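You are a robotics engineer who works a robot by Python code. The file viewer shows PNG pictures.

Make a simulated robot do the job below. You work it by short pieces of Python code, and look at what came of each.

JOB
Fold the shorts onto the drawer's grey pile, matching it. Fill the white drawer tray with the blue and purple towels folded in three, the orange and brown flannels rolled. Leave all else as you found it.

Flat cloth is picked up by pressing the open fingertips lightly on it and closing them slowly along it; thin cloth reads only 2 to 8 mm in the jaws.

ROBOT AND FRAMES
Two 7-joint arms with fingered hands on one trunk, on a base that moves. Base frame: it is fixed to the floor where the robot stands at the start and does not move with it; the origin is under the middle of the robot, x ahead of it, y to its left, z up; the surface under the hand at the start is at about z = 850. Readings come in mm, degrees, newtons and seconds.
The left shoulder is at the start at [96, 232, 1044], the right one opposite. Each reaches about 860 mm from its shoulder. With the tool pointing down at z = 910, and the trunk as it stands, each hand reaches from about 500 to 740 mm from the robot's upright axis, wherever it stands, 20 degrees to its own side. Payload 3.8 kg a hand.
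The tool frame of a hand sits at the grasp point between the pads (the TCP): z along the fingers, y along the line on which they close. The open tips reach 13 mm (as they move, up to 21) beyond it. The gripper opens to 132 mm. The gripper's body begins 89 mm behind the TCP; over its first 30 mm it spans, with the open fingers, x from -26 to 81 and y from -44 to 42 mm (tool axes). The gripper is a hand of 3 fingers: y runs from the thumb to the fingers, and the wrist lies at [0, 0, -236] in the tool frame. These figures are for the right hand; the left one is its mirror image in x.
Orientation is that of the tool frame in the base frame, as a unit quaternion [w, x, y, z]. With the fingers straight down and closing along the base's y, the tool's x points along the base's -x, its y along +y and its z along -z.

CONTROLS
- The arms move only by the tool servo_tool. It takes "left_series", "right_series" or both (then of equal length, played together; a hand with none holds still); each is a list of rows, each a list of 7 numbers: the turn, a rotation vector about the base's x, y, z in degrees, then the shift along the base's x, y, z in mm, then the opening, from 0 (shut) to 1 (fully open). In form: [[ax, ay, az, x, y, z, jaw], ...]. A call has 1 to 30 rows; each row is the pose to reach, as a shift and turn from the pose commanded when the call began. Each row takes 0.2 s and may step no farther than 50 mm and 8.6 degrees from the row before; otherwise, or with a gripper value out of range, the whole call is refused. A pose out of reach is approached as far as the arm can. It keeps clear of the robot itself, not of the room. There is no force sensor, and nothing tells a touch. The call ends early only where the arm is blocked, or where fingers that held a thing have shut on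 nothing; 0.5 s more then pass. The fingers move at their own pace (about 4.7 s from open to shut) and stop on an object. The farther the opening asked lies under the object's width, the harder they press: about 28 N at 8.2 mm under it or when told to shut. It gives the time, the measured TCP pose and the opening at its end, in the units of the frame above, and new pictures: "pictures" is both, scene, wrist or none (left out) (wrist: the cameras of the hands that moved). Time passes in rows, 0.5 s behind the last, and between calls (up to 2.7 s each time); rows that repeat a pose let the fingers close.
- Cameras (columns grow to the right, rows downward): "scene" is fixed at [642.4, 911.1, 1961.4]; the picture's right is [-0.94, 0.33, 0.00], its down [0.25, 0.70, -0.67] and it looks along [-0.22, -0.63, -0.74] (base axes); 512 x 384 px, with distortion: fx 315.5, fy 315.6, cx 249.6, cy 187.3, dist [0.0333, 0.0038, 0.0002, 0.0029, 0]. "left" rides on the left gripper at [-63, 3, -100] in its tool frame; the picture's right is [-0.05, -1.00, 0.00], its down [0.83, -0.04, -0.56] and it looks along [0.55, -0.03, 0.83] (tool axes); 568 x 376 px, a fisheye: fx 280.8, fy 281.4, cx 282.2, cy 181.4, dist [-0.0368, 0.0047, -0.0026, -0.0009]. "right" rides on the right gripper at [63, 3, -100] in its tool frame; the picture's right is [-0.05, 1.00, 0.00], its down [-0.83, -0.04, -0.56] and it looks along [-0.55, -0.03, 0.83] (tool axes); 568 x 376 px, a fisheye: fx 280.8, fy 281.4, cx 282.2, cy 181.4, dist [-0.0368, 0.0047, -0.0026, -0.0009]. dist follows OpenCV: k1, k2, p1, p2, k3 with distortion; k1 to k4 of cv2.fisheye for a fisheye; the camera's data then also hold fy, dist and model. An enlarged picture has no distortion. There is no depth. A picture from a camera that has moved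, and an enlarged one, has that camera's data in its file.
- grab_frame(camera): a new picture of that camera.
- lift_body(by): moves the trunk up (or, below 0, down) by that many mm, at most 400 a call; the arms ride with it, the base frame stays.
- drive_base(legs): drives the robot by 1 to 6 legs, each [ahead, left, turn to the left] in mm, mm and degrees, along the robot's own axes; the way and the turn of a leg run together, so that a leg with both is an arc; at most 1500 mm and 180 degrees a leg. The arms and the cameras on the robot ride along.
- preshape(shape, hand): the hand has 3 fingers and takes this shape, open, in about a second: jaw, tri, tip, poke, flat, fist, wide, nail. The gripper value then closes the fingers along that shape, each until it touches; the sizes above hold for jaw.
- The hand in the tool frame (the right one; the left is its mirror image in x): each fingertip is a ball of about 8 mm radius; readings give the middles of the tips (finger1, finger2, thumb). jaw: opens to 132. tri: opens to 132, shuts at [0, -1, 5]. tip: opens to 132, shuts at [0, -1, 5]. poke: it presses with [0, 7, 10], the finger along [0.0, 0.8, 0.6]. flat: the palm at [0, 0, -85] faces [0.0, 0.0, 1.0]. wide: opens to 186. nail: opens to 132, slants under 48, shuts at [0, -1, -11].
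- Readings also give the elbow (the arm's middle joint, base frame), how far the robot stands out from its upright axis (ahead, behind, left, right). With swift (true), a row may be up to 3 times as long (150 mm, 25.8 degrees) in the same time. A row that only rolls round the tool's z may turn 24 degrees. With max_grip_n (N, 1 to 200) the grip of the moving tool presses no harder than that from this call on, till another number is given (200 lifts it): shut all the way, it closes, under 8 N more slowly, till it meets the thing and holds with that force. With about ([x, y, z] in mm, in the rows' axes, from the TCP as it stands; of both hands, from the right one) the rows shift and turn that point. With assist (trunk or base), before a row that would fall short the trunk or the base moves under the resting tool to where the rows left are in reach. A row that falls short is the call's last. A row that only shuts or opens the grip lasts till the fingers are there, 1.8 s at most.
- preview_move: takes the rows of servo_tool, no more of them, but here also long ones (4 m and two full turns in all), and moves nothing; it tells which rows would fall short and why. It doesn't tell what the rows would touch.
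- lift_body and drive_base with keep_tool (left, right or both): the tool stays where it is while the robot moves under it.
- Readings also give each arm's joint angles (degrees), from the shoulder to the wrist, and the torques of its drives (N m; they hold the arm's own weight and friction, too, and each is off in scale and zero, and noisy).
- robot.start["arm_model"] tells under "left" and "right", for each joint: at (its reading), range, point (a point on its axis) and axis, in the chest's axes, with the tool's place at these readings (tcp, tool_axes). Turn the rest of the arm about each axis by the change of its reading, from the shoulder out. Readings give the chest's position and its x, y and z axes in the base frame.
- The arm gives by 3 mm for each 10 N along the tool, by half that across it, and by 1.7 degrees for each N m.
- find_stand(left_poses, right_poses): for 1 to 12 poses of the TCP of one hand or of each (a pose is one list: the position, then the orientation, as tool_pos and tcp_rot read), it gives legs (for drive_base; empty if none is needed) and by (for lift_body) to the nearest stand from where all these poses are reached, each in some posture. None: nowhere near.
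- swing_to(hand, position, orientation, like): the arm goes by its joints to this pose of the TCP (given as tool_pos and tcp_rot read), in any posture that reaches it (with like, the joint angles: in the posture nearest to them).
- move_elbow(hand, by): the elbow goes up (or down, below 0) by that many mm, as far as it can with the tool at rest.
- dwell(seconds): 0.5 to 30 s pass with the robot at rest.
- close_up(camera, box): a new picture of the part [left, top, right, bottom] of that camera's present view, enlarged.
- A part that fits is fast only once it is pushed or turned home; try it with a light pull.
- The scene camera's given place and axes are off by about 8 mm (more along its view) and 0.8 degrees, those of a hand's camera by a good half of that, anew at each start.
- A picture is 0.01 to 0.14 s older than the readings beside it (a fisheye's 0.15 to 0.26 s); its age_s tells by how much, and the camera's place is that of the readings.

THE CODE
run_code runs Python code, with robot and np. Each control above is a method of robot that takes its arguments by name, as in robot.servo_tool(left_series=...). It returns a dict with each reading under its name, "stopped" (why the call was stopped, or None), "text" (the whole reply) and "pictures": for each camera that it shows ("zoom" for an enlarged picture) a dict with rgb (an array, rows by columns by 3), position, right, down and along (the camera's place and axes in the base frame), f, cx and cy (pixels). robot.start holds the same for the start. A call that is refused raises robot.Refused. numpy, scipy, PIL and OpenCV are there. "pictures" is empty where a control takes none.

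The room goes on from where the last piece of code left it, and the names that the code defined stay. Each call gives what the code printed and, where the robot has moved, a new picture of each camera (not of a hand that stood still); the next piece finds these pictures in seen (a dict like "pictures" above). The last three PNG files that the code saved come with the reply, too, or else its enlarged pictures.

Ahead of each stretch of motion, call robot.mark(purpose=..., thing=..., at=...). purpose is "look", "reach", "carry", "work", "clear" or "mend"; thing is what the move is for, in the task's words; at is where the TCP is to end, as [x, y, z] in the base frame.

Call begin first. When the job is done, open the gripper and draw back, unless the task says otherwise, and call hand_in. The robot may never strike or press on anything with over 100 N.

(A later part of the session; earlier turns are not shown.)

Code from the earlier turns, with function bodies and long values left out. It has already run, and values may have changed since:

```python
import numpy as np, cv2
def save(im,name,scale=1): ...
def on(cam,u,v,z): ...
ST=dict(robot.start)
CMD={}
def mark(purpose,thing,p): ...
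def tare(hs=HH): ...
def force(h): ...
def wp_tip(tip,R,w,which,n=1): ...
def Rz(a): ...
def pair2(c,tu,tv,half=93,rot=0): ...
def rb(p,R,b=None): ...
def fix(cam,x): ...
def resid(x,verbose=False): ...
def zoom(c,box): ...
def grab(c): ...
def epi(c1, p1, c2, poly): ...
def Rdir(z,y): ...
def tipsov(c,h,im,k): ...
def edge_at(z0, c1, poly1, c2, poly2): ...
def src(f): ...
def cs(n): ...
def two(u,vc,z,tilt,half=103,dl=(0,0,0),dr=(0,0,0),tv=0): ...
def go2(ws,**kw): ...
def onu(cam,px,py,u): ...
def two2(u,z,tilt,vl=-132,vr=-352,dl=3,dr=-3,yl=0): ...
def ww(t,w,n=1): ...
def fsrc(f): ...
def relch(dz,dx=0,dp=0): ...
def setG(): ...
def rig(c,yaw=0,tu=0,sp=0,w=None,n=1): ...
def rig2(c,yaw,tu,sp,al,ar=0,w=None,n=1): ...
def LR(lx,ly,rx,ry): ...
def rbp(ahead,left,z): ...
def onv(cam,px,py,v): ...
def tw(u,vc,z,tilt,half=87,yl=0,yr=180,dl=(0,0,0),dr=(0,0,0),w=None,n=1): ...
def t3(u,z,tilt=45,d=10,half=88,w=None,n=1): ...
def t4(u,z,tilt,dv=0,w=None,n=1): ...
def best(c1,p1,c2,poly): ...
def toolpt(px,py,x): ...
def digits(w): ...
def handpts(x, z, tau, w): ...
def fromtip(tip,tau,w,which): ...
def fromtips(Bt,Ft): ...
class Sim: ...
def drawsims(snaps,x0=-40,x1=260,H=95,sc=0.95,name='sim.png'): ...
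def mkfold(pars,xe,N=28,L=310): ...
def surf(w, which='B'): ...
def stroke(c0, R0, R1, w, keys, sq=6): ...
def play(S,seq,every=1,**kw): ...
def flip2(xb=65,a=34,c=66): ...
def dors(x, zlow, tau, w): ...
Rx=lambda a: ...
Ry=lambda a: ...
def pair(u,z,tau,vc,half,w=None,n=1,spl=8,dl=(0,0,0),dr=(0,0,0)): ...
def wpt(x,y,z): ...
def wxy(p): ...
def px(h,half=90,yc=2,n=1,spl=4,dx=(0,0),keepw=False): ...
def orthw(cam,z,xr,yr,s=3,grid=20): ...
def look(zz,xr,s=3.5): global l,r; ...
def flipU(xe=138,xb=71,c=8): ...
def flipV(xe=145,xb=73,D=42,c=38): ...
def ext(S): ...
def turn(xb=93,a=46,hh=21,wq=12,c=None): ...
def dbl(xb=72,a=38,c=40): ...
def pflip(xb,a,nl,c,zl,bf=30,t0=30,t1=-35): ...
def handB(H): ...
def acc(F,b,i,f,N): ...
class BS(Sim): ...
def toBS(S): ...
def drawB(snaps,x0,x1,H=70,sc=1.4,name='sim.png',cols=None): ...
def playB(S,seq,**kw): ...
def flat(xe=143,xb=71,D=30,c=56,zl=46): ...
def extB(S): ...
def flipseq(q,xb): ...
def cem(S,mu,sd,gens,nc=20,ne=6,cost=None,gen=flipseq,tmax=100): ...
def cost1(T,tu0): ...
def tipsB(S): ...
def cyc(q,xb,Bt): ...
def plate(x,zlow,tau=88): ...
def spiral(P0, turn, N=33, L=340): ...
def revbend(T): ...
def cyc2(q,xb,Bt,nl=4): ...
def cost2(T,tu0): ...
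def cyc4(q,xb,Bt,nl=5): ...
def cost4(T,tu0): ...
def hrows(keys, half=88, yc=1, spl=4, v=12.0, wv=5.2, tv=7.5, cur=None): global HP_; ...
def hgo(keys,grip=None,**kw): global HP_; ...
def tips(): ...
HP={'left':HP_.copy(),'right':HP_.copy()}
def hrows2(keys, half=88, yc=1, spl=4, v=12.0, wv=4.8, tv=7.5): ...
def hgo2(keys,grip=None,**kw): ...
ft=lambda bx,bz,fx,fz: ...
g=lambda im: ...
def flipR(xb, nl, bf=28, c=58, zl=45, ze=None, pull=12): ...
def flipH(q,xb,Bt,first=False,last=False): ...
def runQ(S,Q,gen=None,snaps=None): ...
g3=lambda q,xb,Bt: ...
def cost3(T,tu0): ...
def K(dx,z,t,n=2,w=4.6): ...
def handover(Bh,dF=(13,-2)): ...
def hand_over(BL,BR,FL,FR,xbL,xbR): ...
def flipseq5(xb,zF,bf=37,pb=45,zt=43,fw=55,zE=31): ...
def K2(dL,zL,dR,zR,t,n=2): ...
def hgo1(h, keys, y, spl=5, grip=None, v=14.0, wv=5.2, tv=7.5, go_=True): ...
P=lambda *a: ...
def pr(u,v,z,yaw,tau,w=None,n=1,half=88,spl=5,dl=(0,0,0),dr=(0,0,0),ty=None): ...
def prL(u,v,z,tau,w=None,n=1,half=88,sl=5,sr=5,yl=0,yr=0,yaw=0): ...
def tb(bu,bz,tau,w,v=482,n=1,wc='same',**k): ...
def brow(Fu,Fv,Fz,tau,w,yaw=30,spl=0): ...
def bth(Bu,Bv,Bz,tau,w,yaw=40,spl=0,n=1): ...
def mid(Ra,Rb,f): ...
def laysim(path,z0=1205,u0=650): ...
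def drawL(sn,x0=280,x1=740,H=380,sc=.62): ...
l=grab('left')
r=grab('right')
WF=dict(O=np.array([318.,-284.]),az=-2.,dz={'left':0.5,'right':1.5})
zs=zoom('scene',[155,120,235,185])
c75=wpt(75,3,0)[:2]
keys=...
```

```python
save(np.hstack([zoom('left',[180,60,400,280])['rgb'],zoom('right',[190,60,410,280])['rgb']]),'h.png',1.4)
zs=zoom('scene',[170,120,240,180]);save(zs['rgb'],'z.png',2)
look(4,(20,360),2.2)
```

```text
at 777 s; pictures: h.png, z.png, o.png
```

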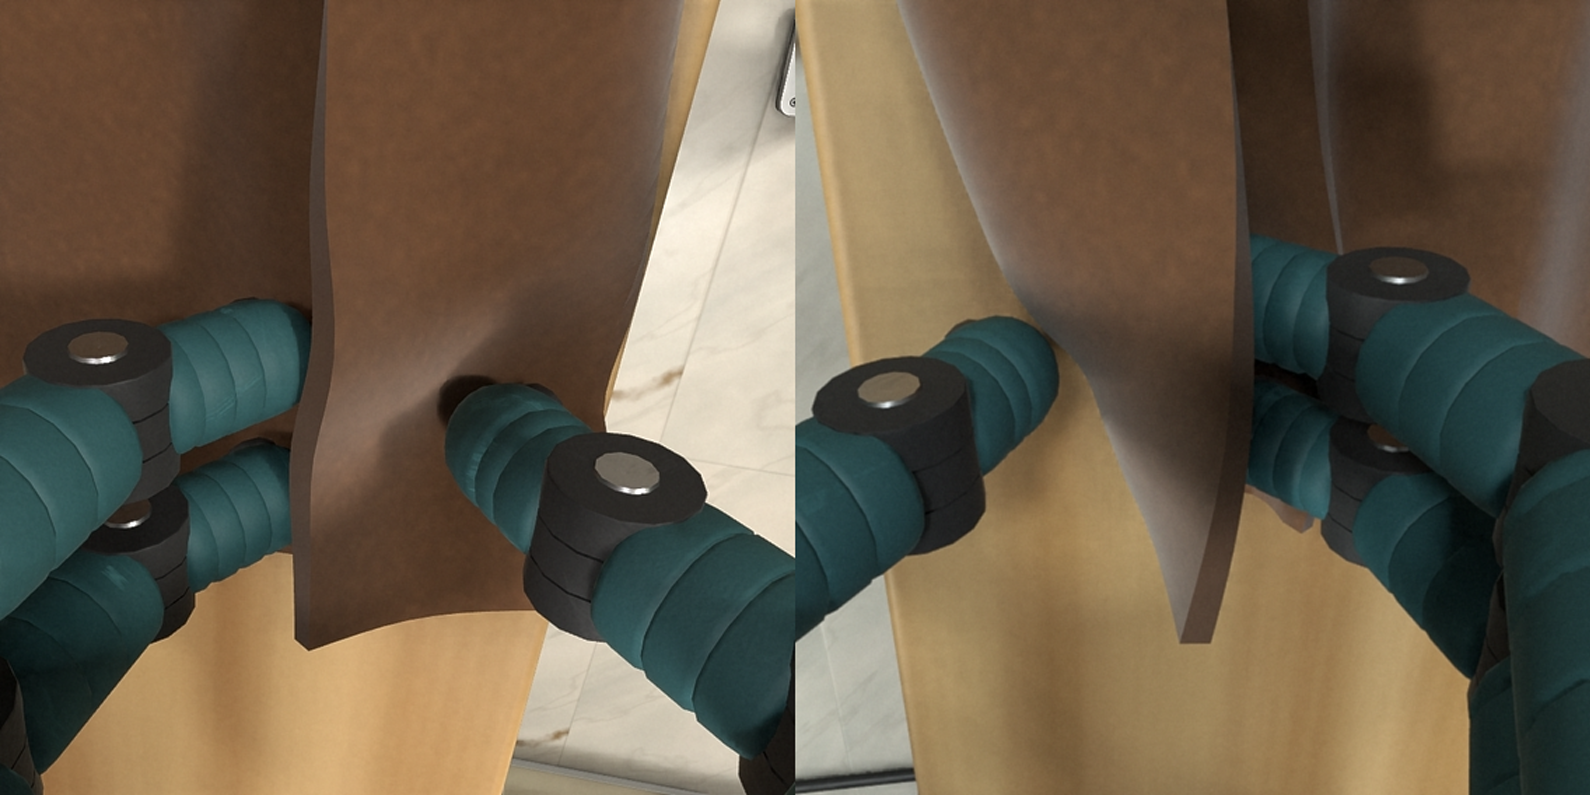

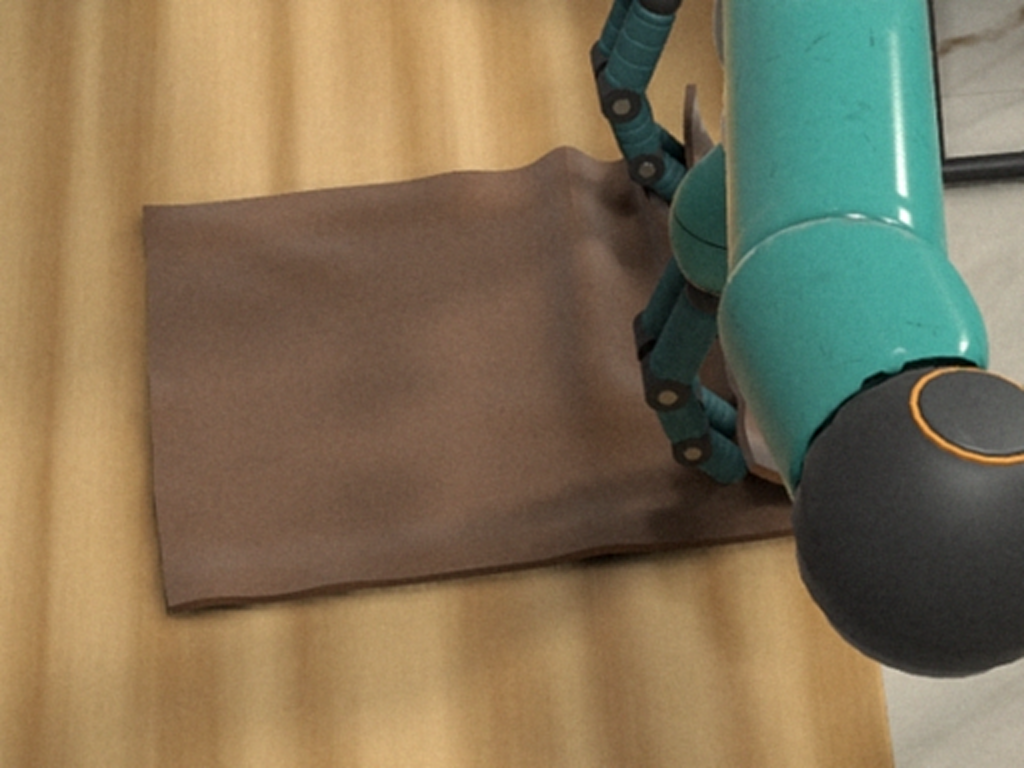

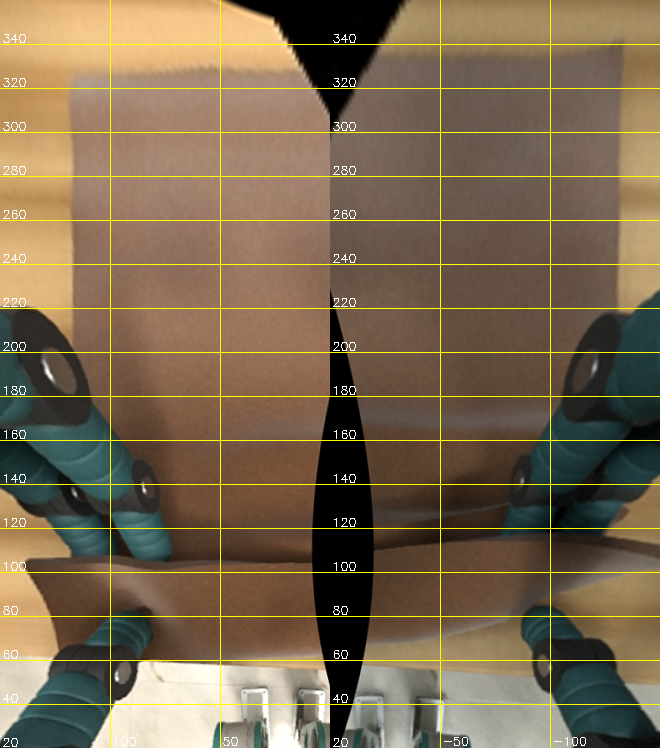

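```python
mark('mend','brown flannel',tuple(wpt(70,-91,20)))
tare()
hL=list(HP['left'])
keys=[(hL,ft(78,20,112,11.5),2,17.3),(hL,ft(52,20,86,11.5),4,17.3)]
hgo2(keys,half=89,yc=-2,spl=2)
tips();look(8,(20,200))
zs=zoom('scene',[170,120,240,180]);save(zs['rgb'],'z.png',2)
```

```text
7 rows: every row is in reach
left w 17.2 tcp [93.  86.7 23.4] [[110.6, 74.4, 20.8], [109.9, 98.8, 19.8], [76.0, 86.8, 17.4]] F [ 2.1 -2.9 -2.2]
right w 17.2 tcp [ 71.8 -91.2  23. ] [[85.5, -79.4, 14.9], [86.1, -102.5, 14.3], [53.8, -90.7, 23.6]] F [3.  0.2 0.9]
at 779 s; pictures: scene, right, o.png, z.png
```

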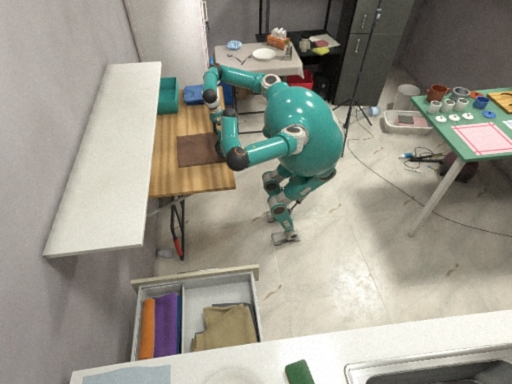

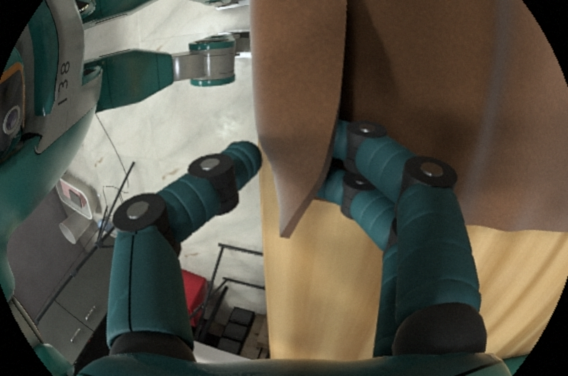

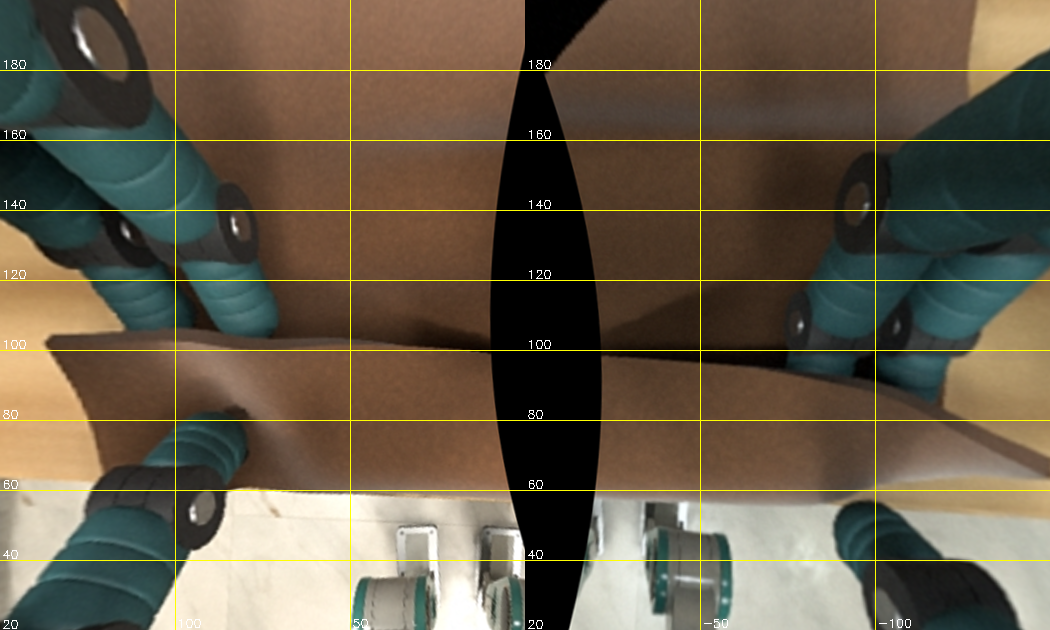

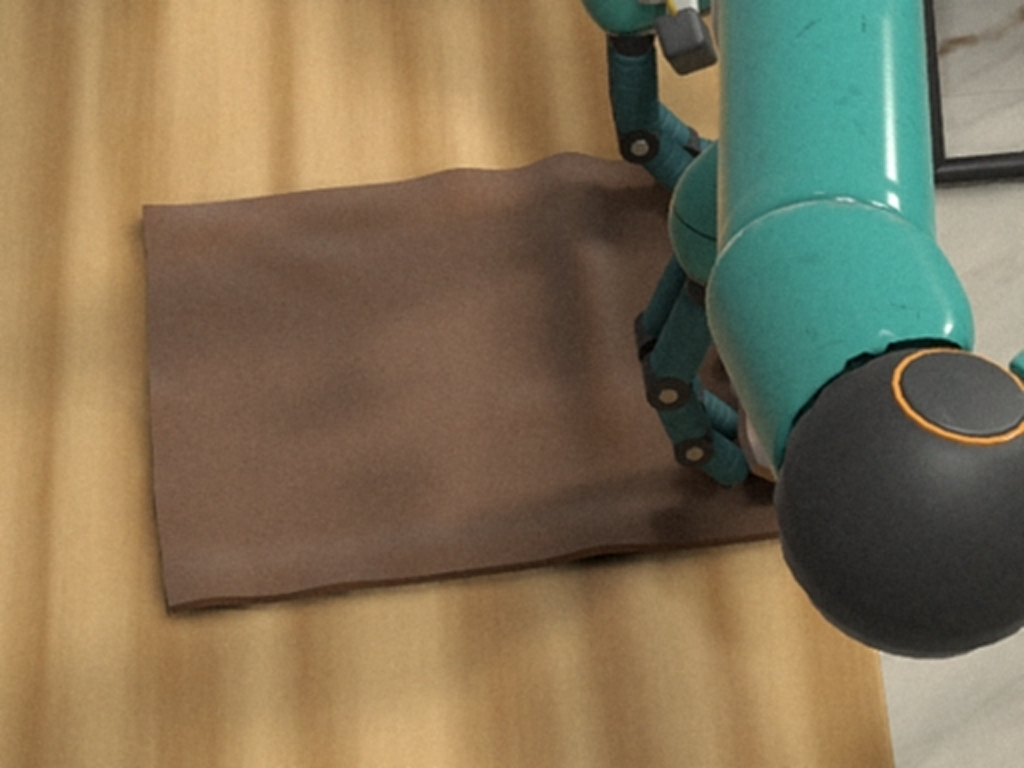

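```python
WF['dz']['right']=3.0
HP['right']=np.array(HP['right'])-[0,1.5,0,0]
mark('work','brown flannel',tuple(wpt(92,-91,29)))
keys=[(ft(76,17.5,112,21),ft(60,25,94,16.5),2,18),(ft(77,17.5,116,22),ft(72,20,112,18),2),(ft(79,17.5,117,33),ft(74,17.5,112,33),2)]
hgo2(keys,half=89,yc=-2,spl=4,grip=2)
tips();look(8,(20,200))
zs=zoom('scene',[195,135,235,170]);save(zs['rgb'],'z.png',2)
```

```text
8 rows: every row is in reach
left w 23.2 tcp [96.5 87.  29.2] [[116.2, 74.9, 33.2], [117.4, 97.5, 29.8], [77.8, 86.4, 17.0]] F [-0.9 -1.1  2.2]
right w 23.5 tcp [ 90.8 -90.9  32. ] [[111.0, -78.6, 35.1], [112.1, -103.0, 33.8], [72.8, -91.4, 20.5]] F [-2.6 -1.6  2.5]
at 781 s; pictures: scene, right, left, o.png, z.png
```

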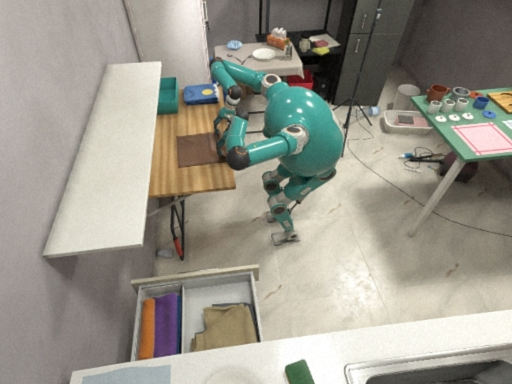

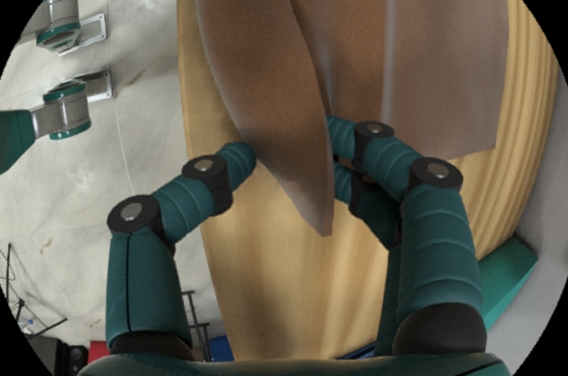

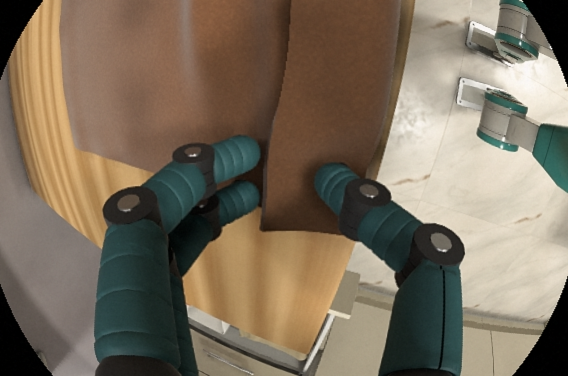

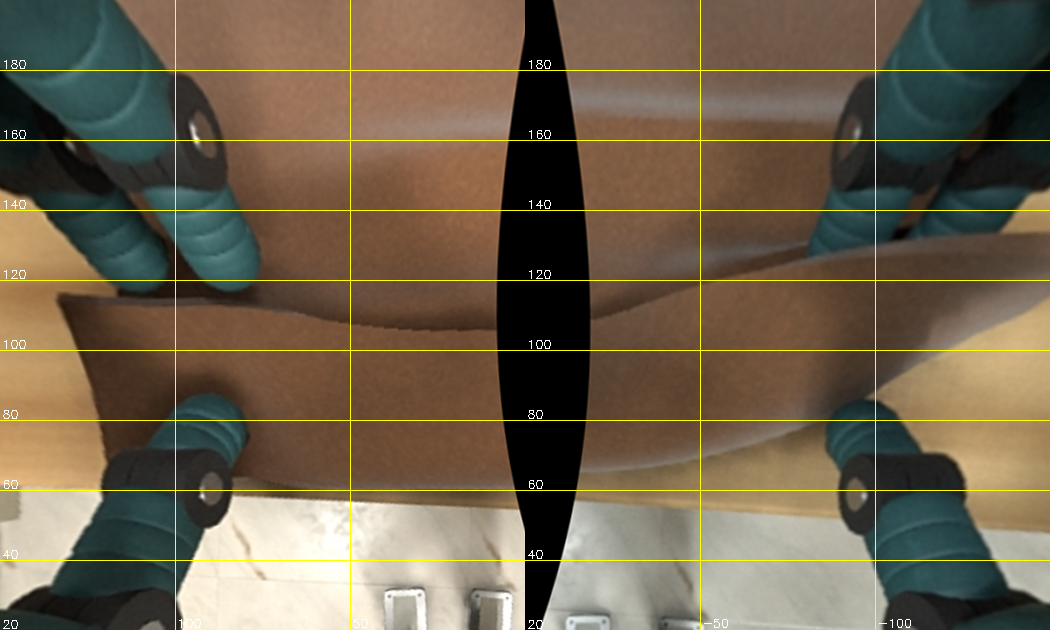

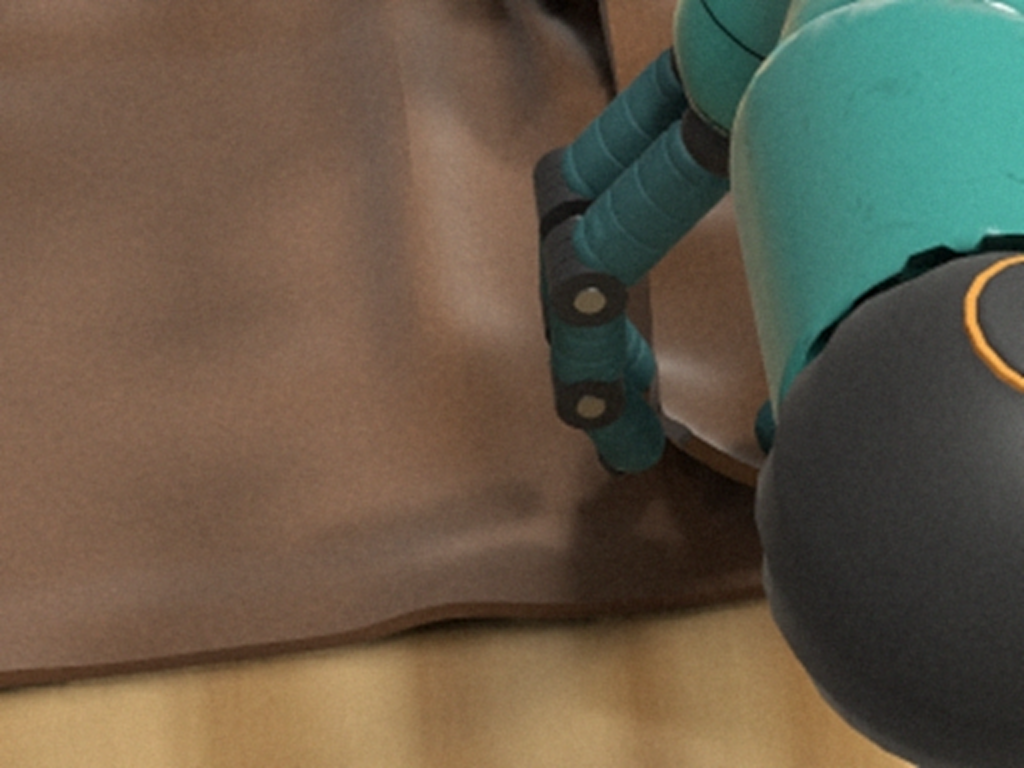

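```python
zs=zoom('scene',[198,118,230,146]);save(zs['rgb'],'z.png',2)
zr=zoom('right',[240,90,420,260]);save(zr['rgb'],'h.png',1.6)
zl=zoom('left',[150,0,420,100]);save(zl['rgb'],'l.png',1.2)
print(ST['right_fingertips'],ST['right_grip_width'])
```

```text
[[11.9, 19.9, 5.6], [-12.5, 20.5, 5.4], [-0.8, -21.0, 3.9]] 23.5
at 781 s; pictures: z.png, h.png, l.png
```

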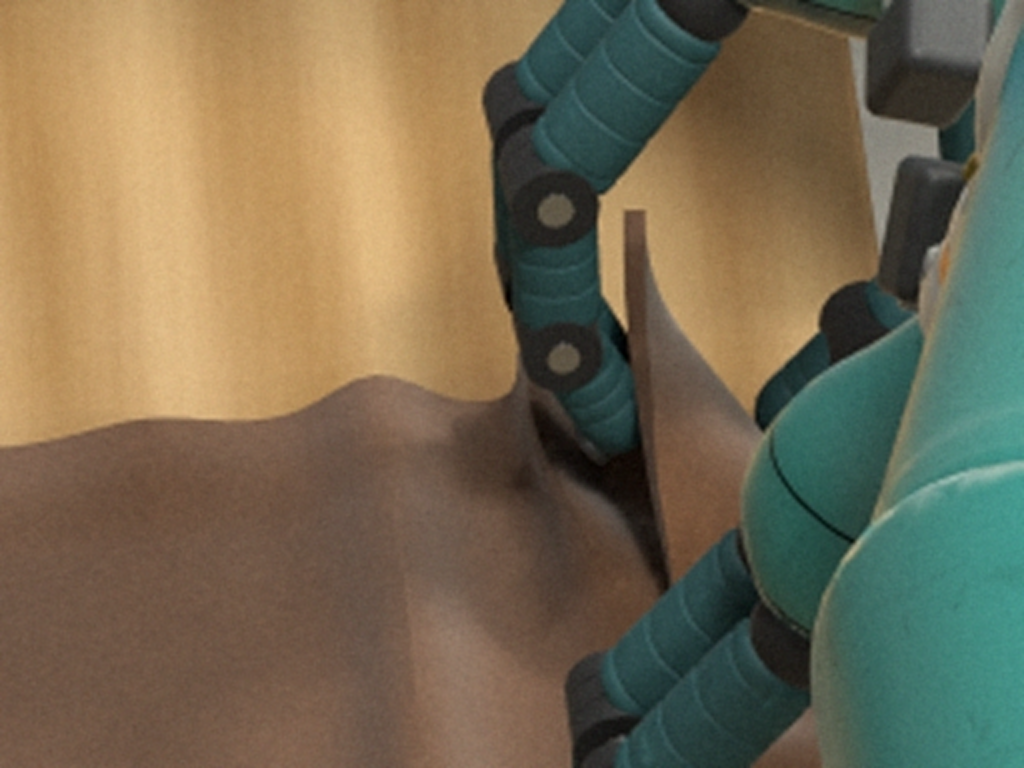

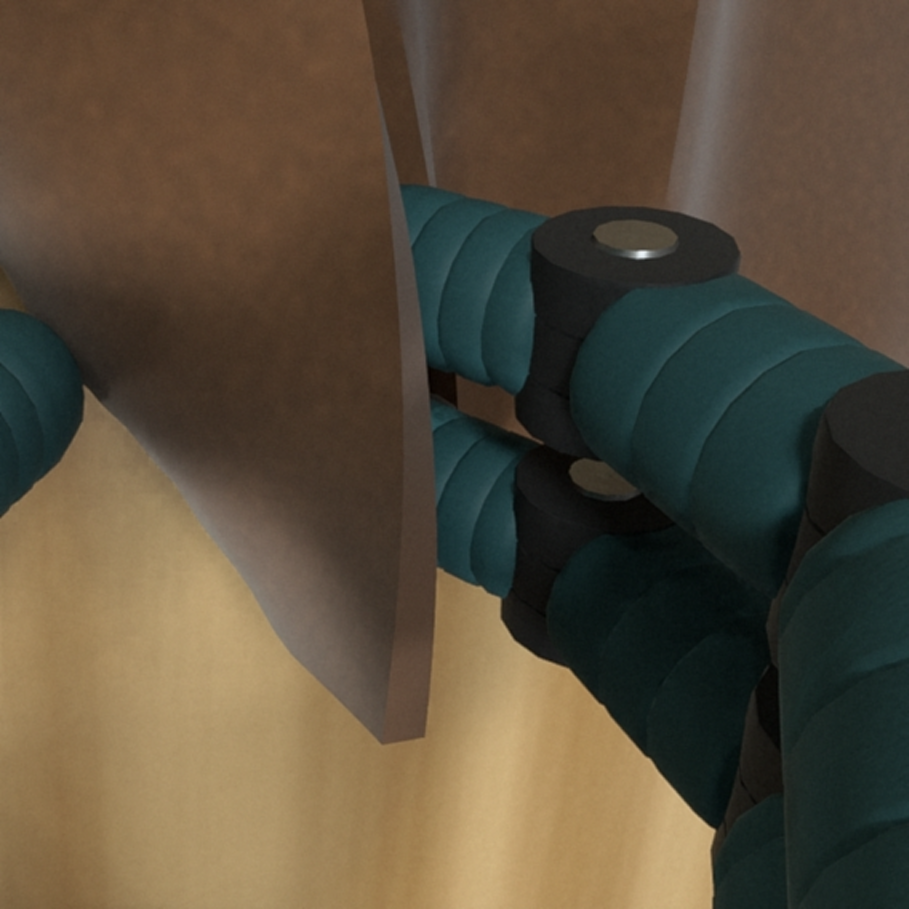

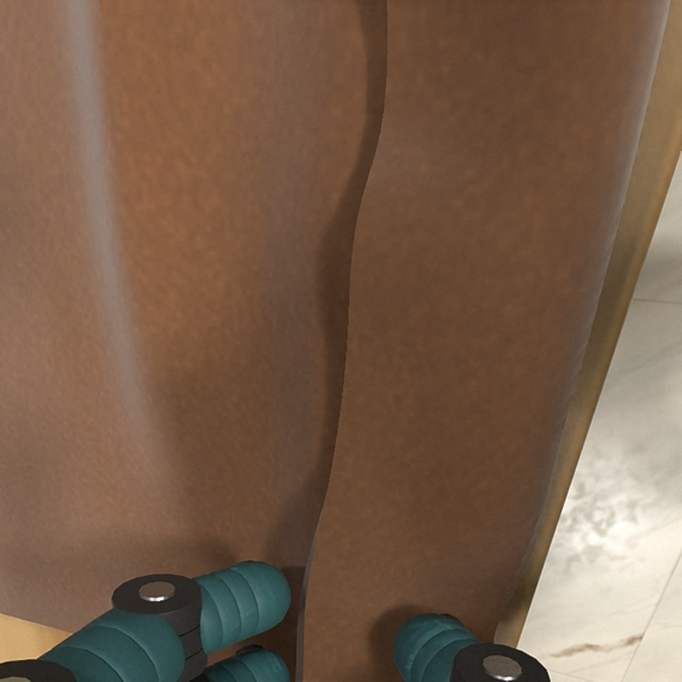

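```python
mark('mend','brown flannel',tuple(wpt(105,-91,32)))
tare()
hL=list(HP['left'])
keys=[(hL,ft(66,30,106,30),2),(hL,ft(74,28,110,30),1),(hL,ft(78,15,113,28),2),(hL,ft(78,15,136,42),5)]
hgo2(keys,half=89,yc=-2,spl=4,grip=2)
tips();look(8,(20,200))
zs=zoom('scene',[195,118,231,148]);save(zs['rgb'],'z.png',2)
```

```text
13 rows: every row is in reach
left w 23.2 tcp [96.6 87.2 28.9] [[116.2, 75.1, 32.8], [117.5, 97.7, 29.4], [77.9, 86.6, 16.7]] F [0.5 0.9 0.2]
right w 50.0 tcp [104.9 -91.3  34.8] [[135.7, -78.9, 42.8], [136.1, -102.5, 43.0], [73.9, -91.2, 16.1]] F [1.5 0.6 1.4]
at 784 s; pictures: scene, right, o.png, z.png
```

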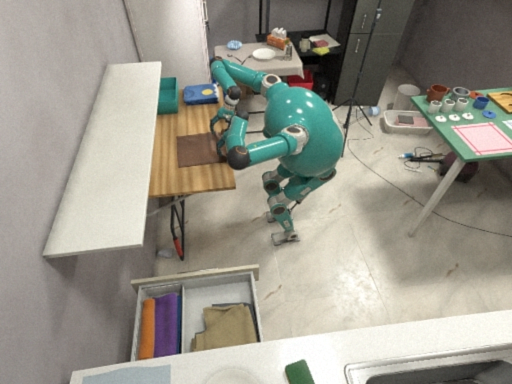

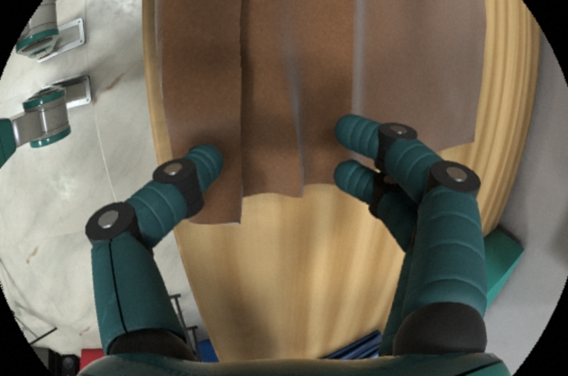

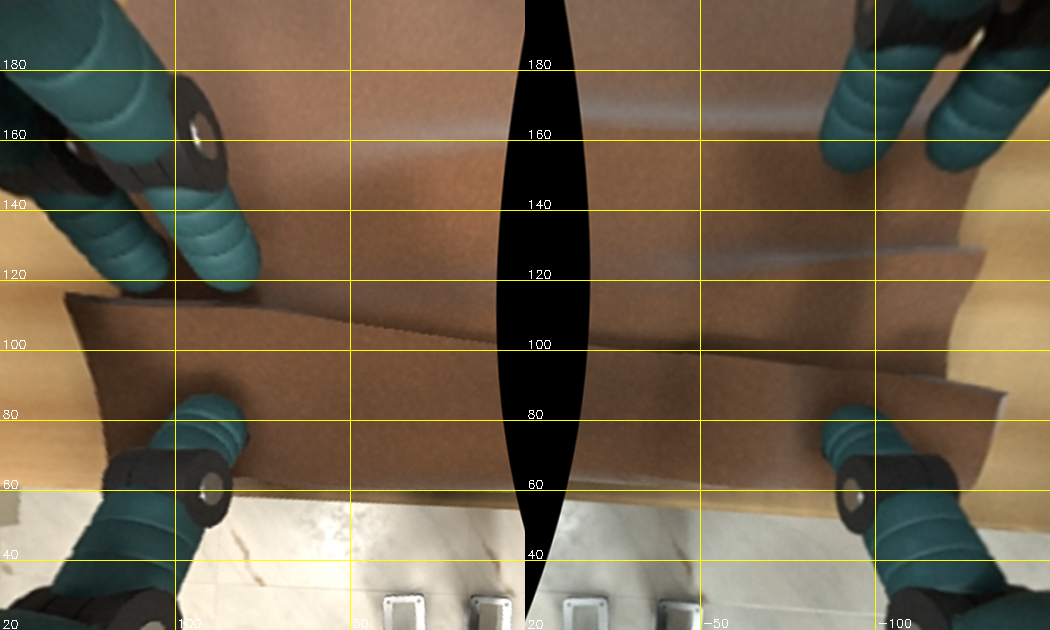

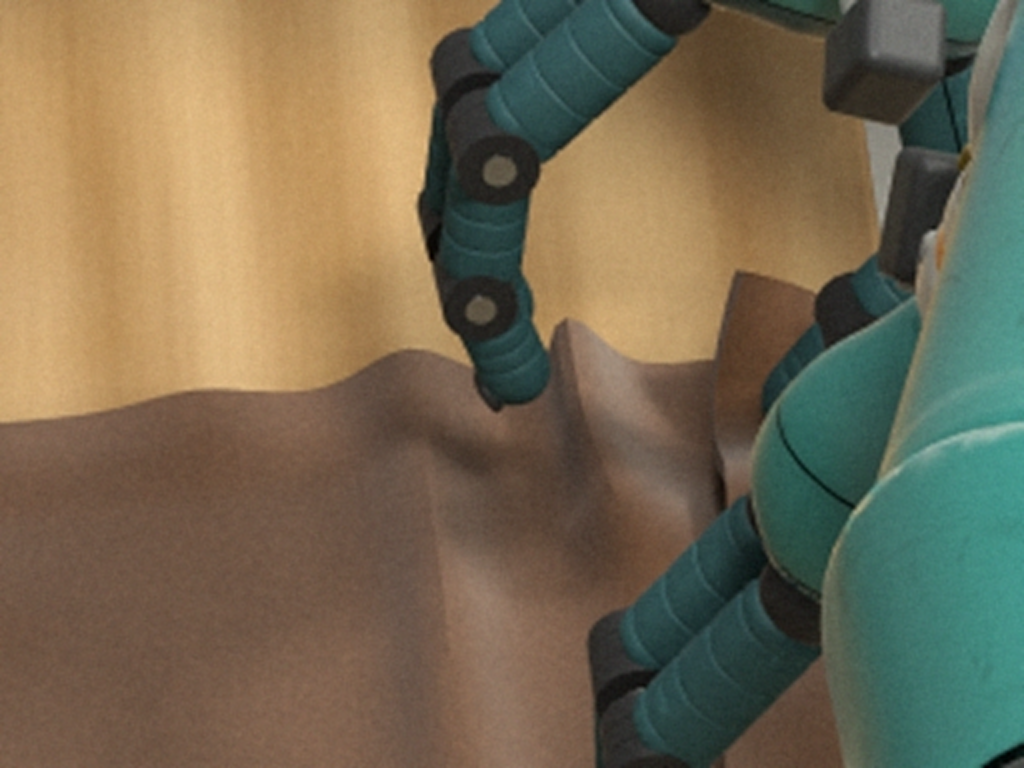

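```python
mark('mend','brown flannel',tuple(wpt(102,87,18)))
hR=list(HP['right']);hR1=ft(77,16,112,34)
keys=[(ft(84,29,124,32),hR,2),(ft(96,26,128,24),ft(77,16,124,38),2),(ft(97,14.6,129,11.3),hR1,3),(ft(76,14.6,129,11.3),hR1,5)]
hgo2(keys,half=89,yc=-2,spl=3,grip=2)
tips();look(8,(20,200))
```

```text
14 rows: every row is in reach
left w 42.0 tcp [103.6  86.9  17.4] [[128.5, 74.2, 11.3], [131.8, 98.3, 10.1], [72.5, 86.2, 15.9]] F [ 1.2 -1.6 -4.7]
right w 23.0 tcp [ 94.6 -90.1  31.6] [[113.1, -78.0, 36.2], [114.0, -102.3, 35.0], [79.3, -89.5, 19.6]] F [ 3.5  3.  -2.1]
at 787 s; pictures: scene, right, left, o.png
```

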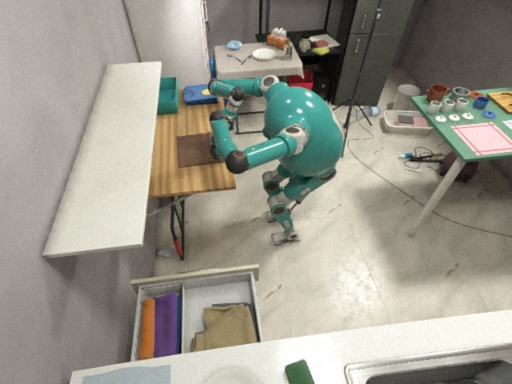

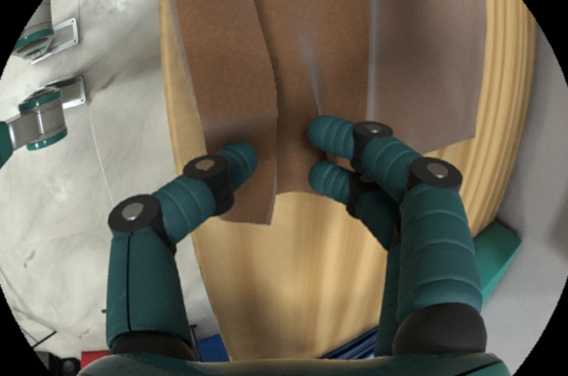

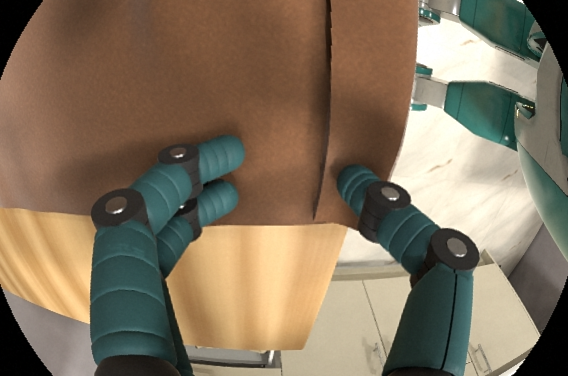

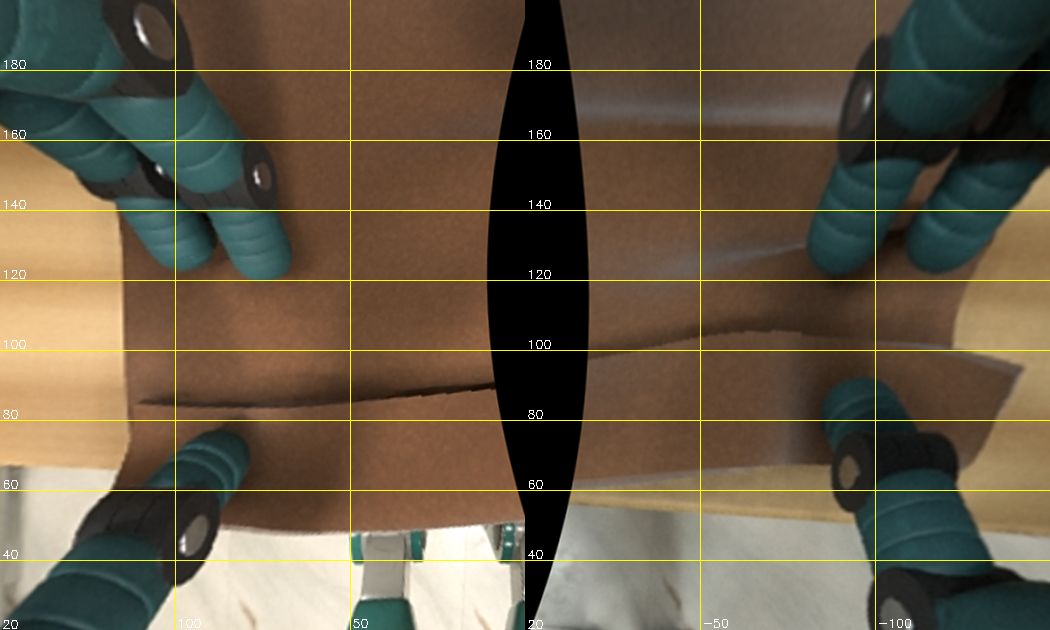

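```python
mark('work','brown flannel',tuple(wpt(76,-91,35)))
HP['left']=np.array(ft(74,14.6,130,11.3))
keys=[(ft(74,28,126,25),ft(77,30,116,35),2),(ft(36,27,81,31),ft(53,27,99,31),4)]
hgo2(keys,half=89,yc=-2,spl=4,grip=16)
tips();look(8,(20,200))
```

```text
7 rows: every row is in reach
left w 27.0 tcp [58.9 86.7 32.7] [[81.0, 74.0, 31.2], [81.4, 98.4, 28.8], [36.7, 86.6, 26.1]] F [ 0.4 -1.  -4.1]
right w 29.2 tcp [ 78.3 -89.9  35.8] [[100.5, -77.8, 33.1], [101.8, -100.9, 31.7], [55.1, -88.6, 30.3]] F [ 3.4  2.1 -5. ]
at 789 s; pictures: scene, right, left, o.png
```

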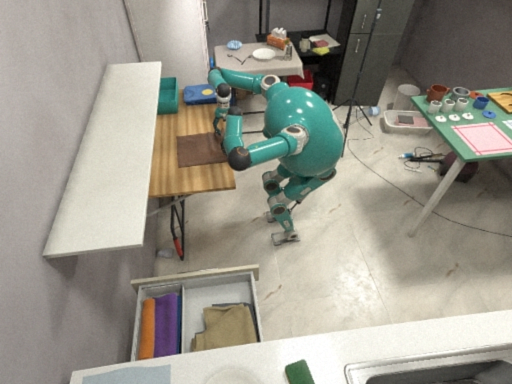

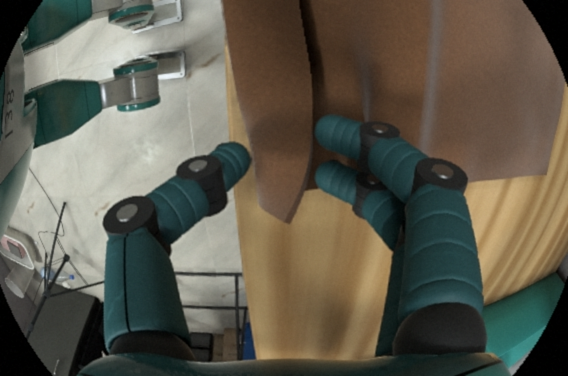

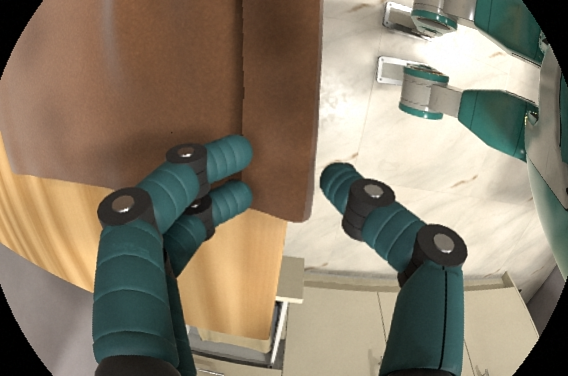

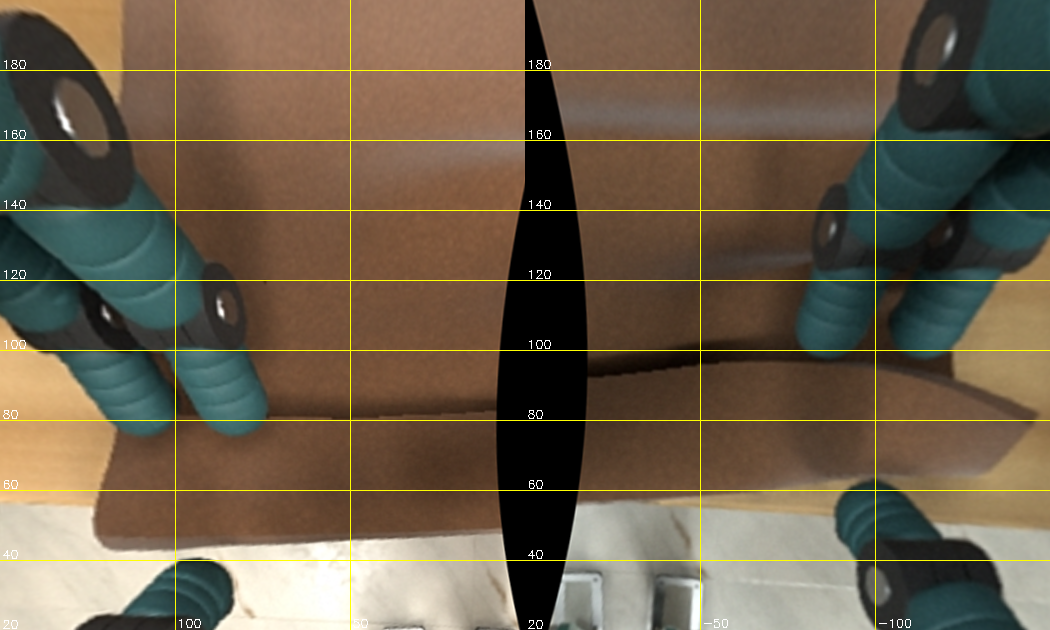

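```python
hL=ft(53,11.5,74,15);hR=ft(70,11.5,91,15)
keys=[(ft(31,22,76,28),ft(47,28,92,38),1),(ft(31,9,75,15),ft(48,9,92,15),3),(hL,hR,6,'close'),(hL,hR,2,0)]
hgo2(keys,half=89,yc=-2,spl=4,grip=16)
print(HP);tips();look(12,(20,200))
```

```text
13 rows: every row is in reach
{'left': array([62.76020456, 17.68877266,  9.46232221,  4.28966886]), 'right': array([79.76020456, 17.68877266,  9.46232221,  4.28966886])}
left w 0.0 tcp [63.7 86.6 18.3] [[70.7, 74.5, 13.7], [74.2, 97.9, 13.2], [54.9, 86.2, 11.1]] F [ 2.6 -0.   1.3]
right w 9.8 tcp [ 81.6 -90.1  19.9] [[92.0, -78.0, 17.6], [91.6, -101.7, 17.0], [74.0, -89.9, 17.9]] F [ 2.4  3.  -3.3]
at 792 s; pictures: scene, right, left, o.png
```

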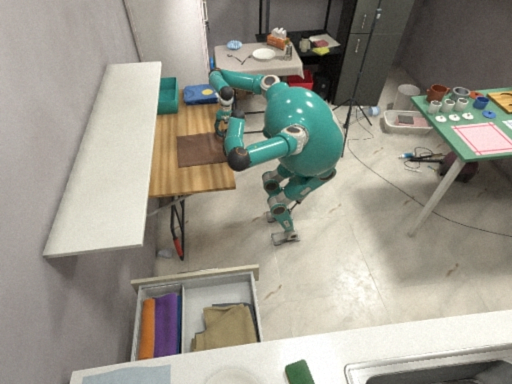

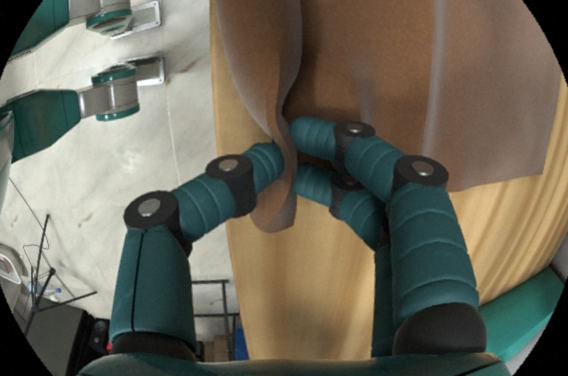

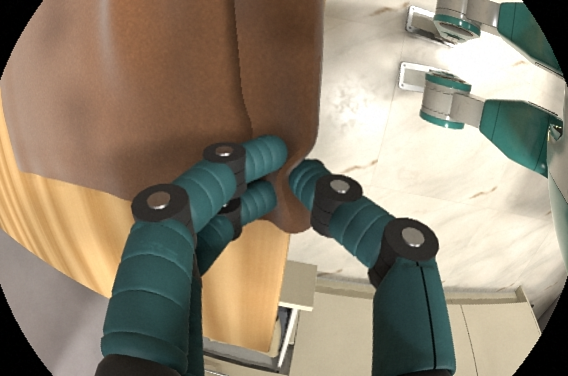

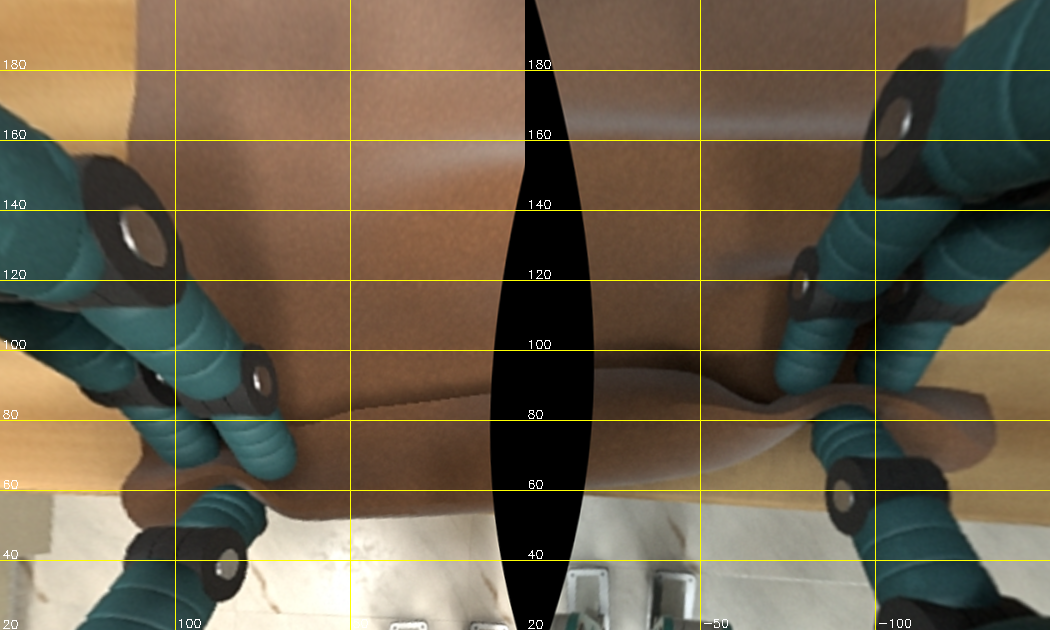

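```python
xL,xR=58,66
mark('work','brown flannel',tuple(wpt(110,-91,41)))
keys=[K2(6,29,10,29,6),K2(18,44,18,44,0,3),K2(35,46,35,46,-20,3),K2(44,41,44,41,-28)]
hgo2(keys,half=90,yc=-2,spl=5)
tips();look(20,(50,200))
zs=zoom('scene',[170,120,240,180]);save(zs['rgb'],'z.png',2)
```

```text
10 rows: every row is in reach
left w 0.0 tcp [102.6  87.5  40.5] [[104.3, 75.5, 33.6], [105.8, 98.5, 31.5], [93.4, 86.4, 39.7]] F [  2.   -2.3 -11.2]
right w 8.5 tcp [111.9 -91.2  43.6] [[118.5, -79.6, 36.5], [118.5, -102.9, 36.1], [103.5, -91.4, 45.6]] F [  3.1   1.9 -10.5]
at 795 s; pictures: scene, right, left, o.png, z.png
```

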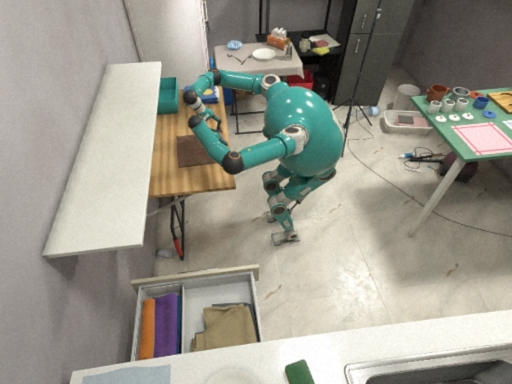

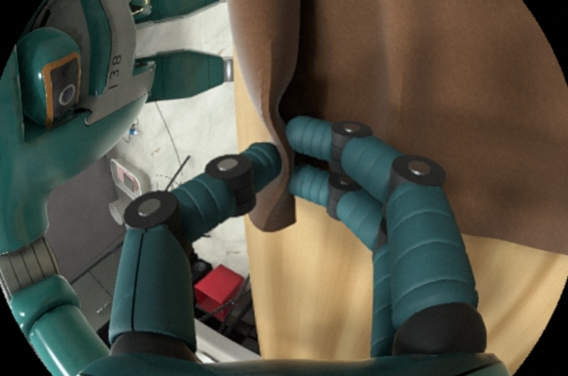

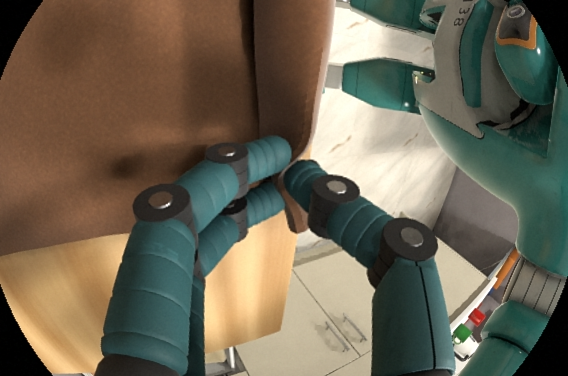

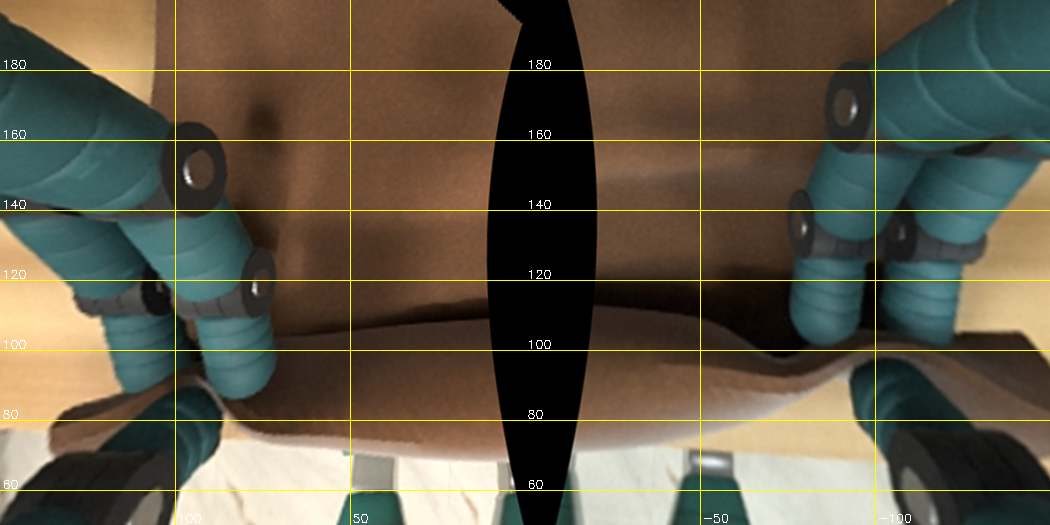

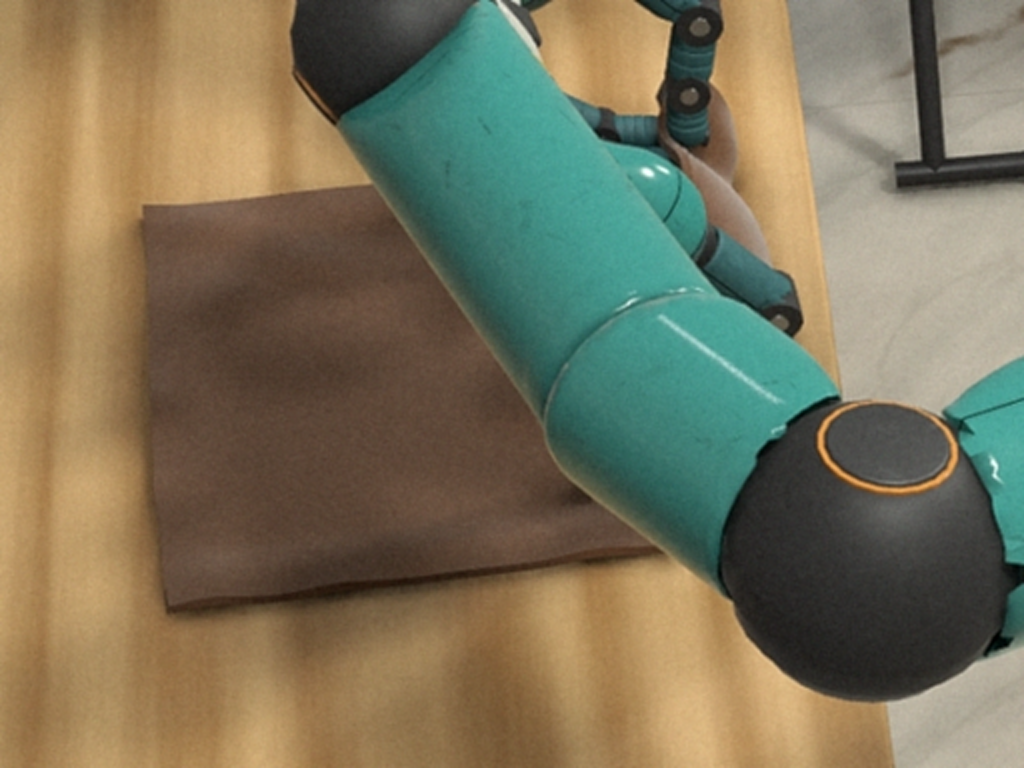

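```python
mark('work','brown flannel',tuple(wpt(132,-91,27)))
keys=[K2(46,52,45,50,-29,2),K2(55,46,53,45,-32,1),K2(63,36,60,35,-36,2),K2(68,25,65,25,-37,2)]
hgo2(keys,half=90,yc=-2,spl=5)
tips();look(18,(50,200))
save(np.hstack([l['rgb'],r['rgb']]),'h.png',1.5)
```

```text
7 rows: every row is in reach
left w 0.0 tcp [126.6  88.3  24.3] [[127.3, 76.2, 17.3], [128.4, 99.3, 14.9], [117.4, 87.2, 24.9]] F [  2.   -4.3 -11.6]
right w 8.5 tcp [133.5 -90.8  27.8] [[139.0, -79.2, 19.8], [139.0, -102.5, 19.3], [125.6, -91.0, 31.1]] F [  2.4   2.2 -10.5]
at 796 s; pictures: scene, right, left, o.png, h.png
```

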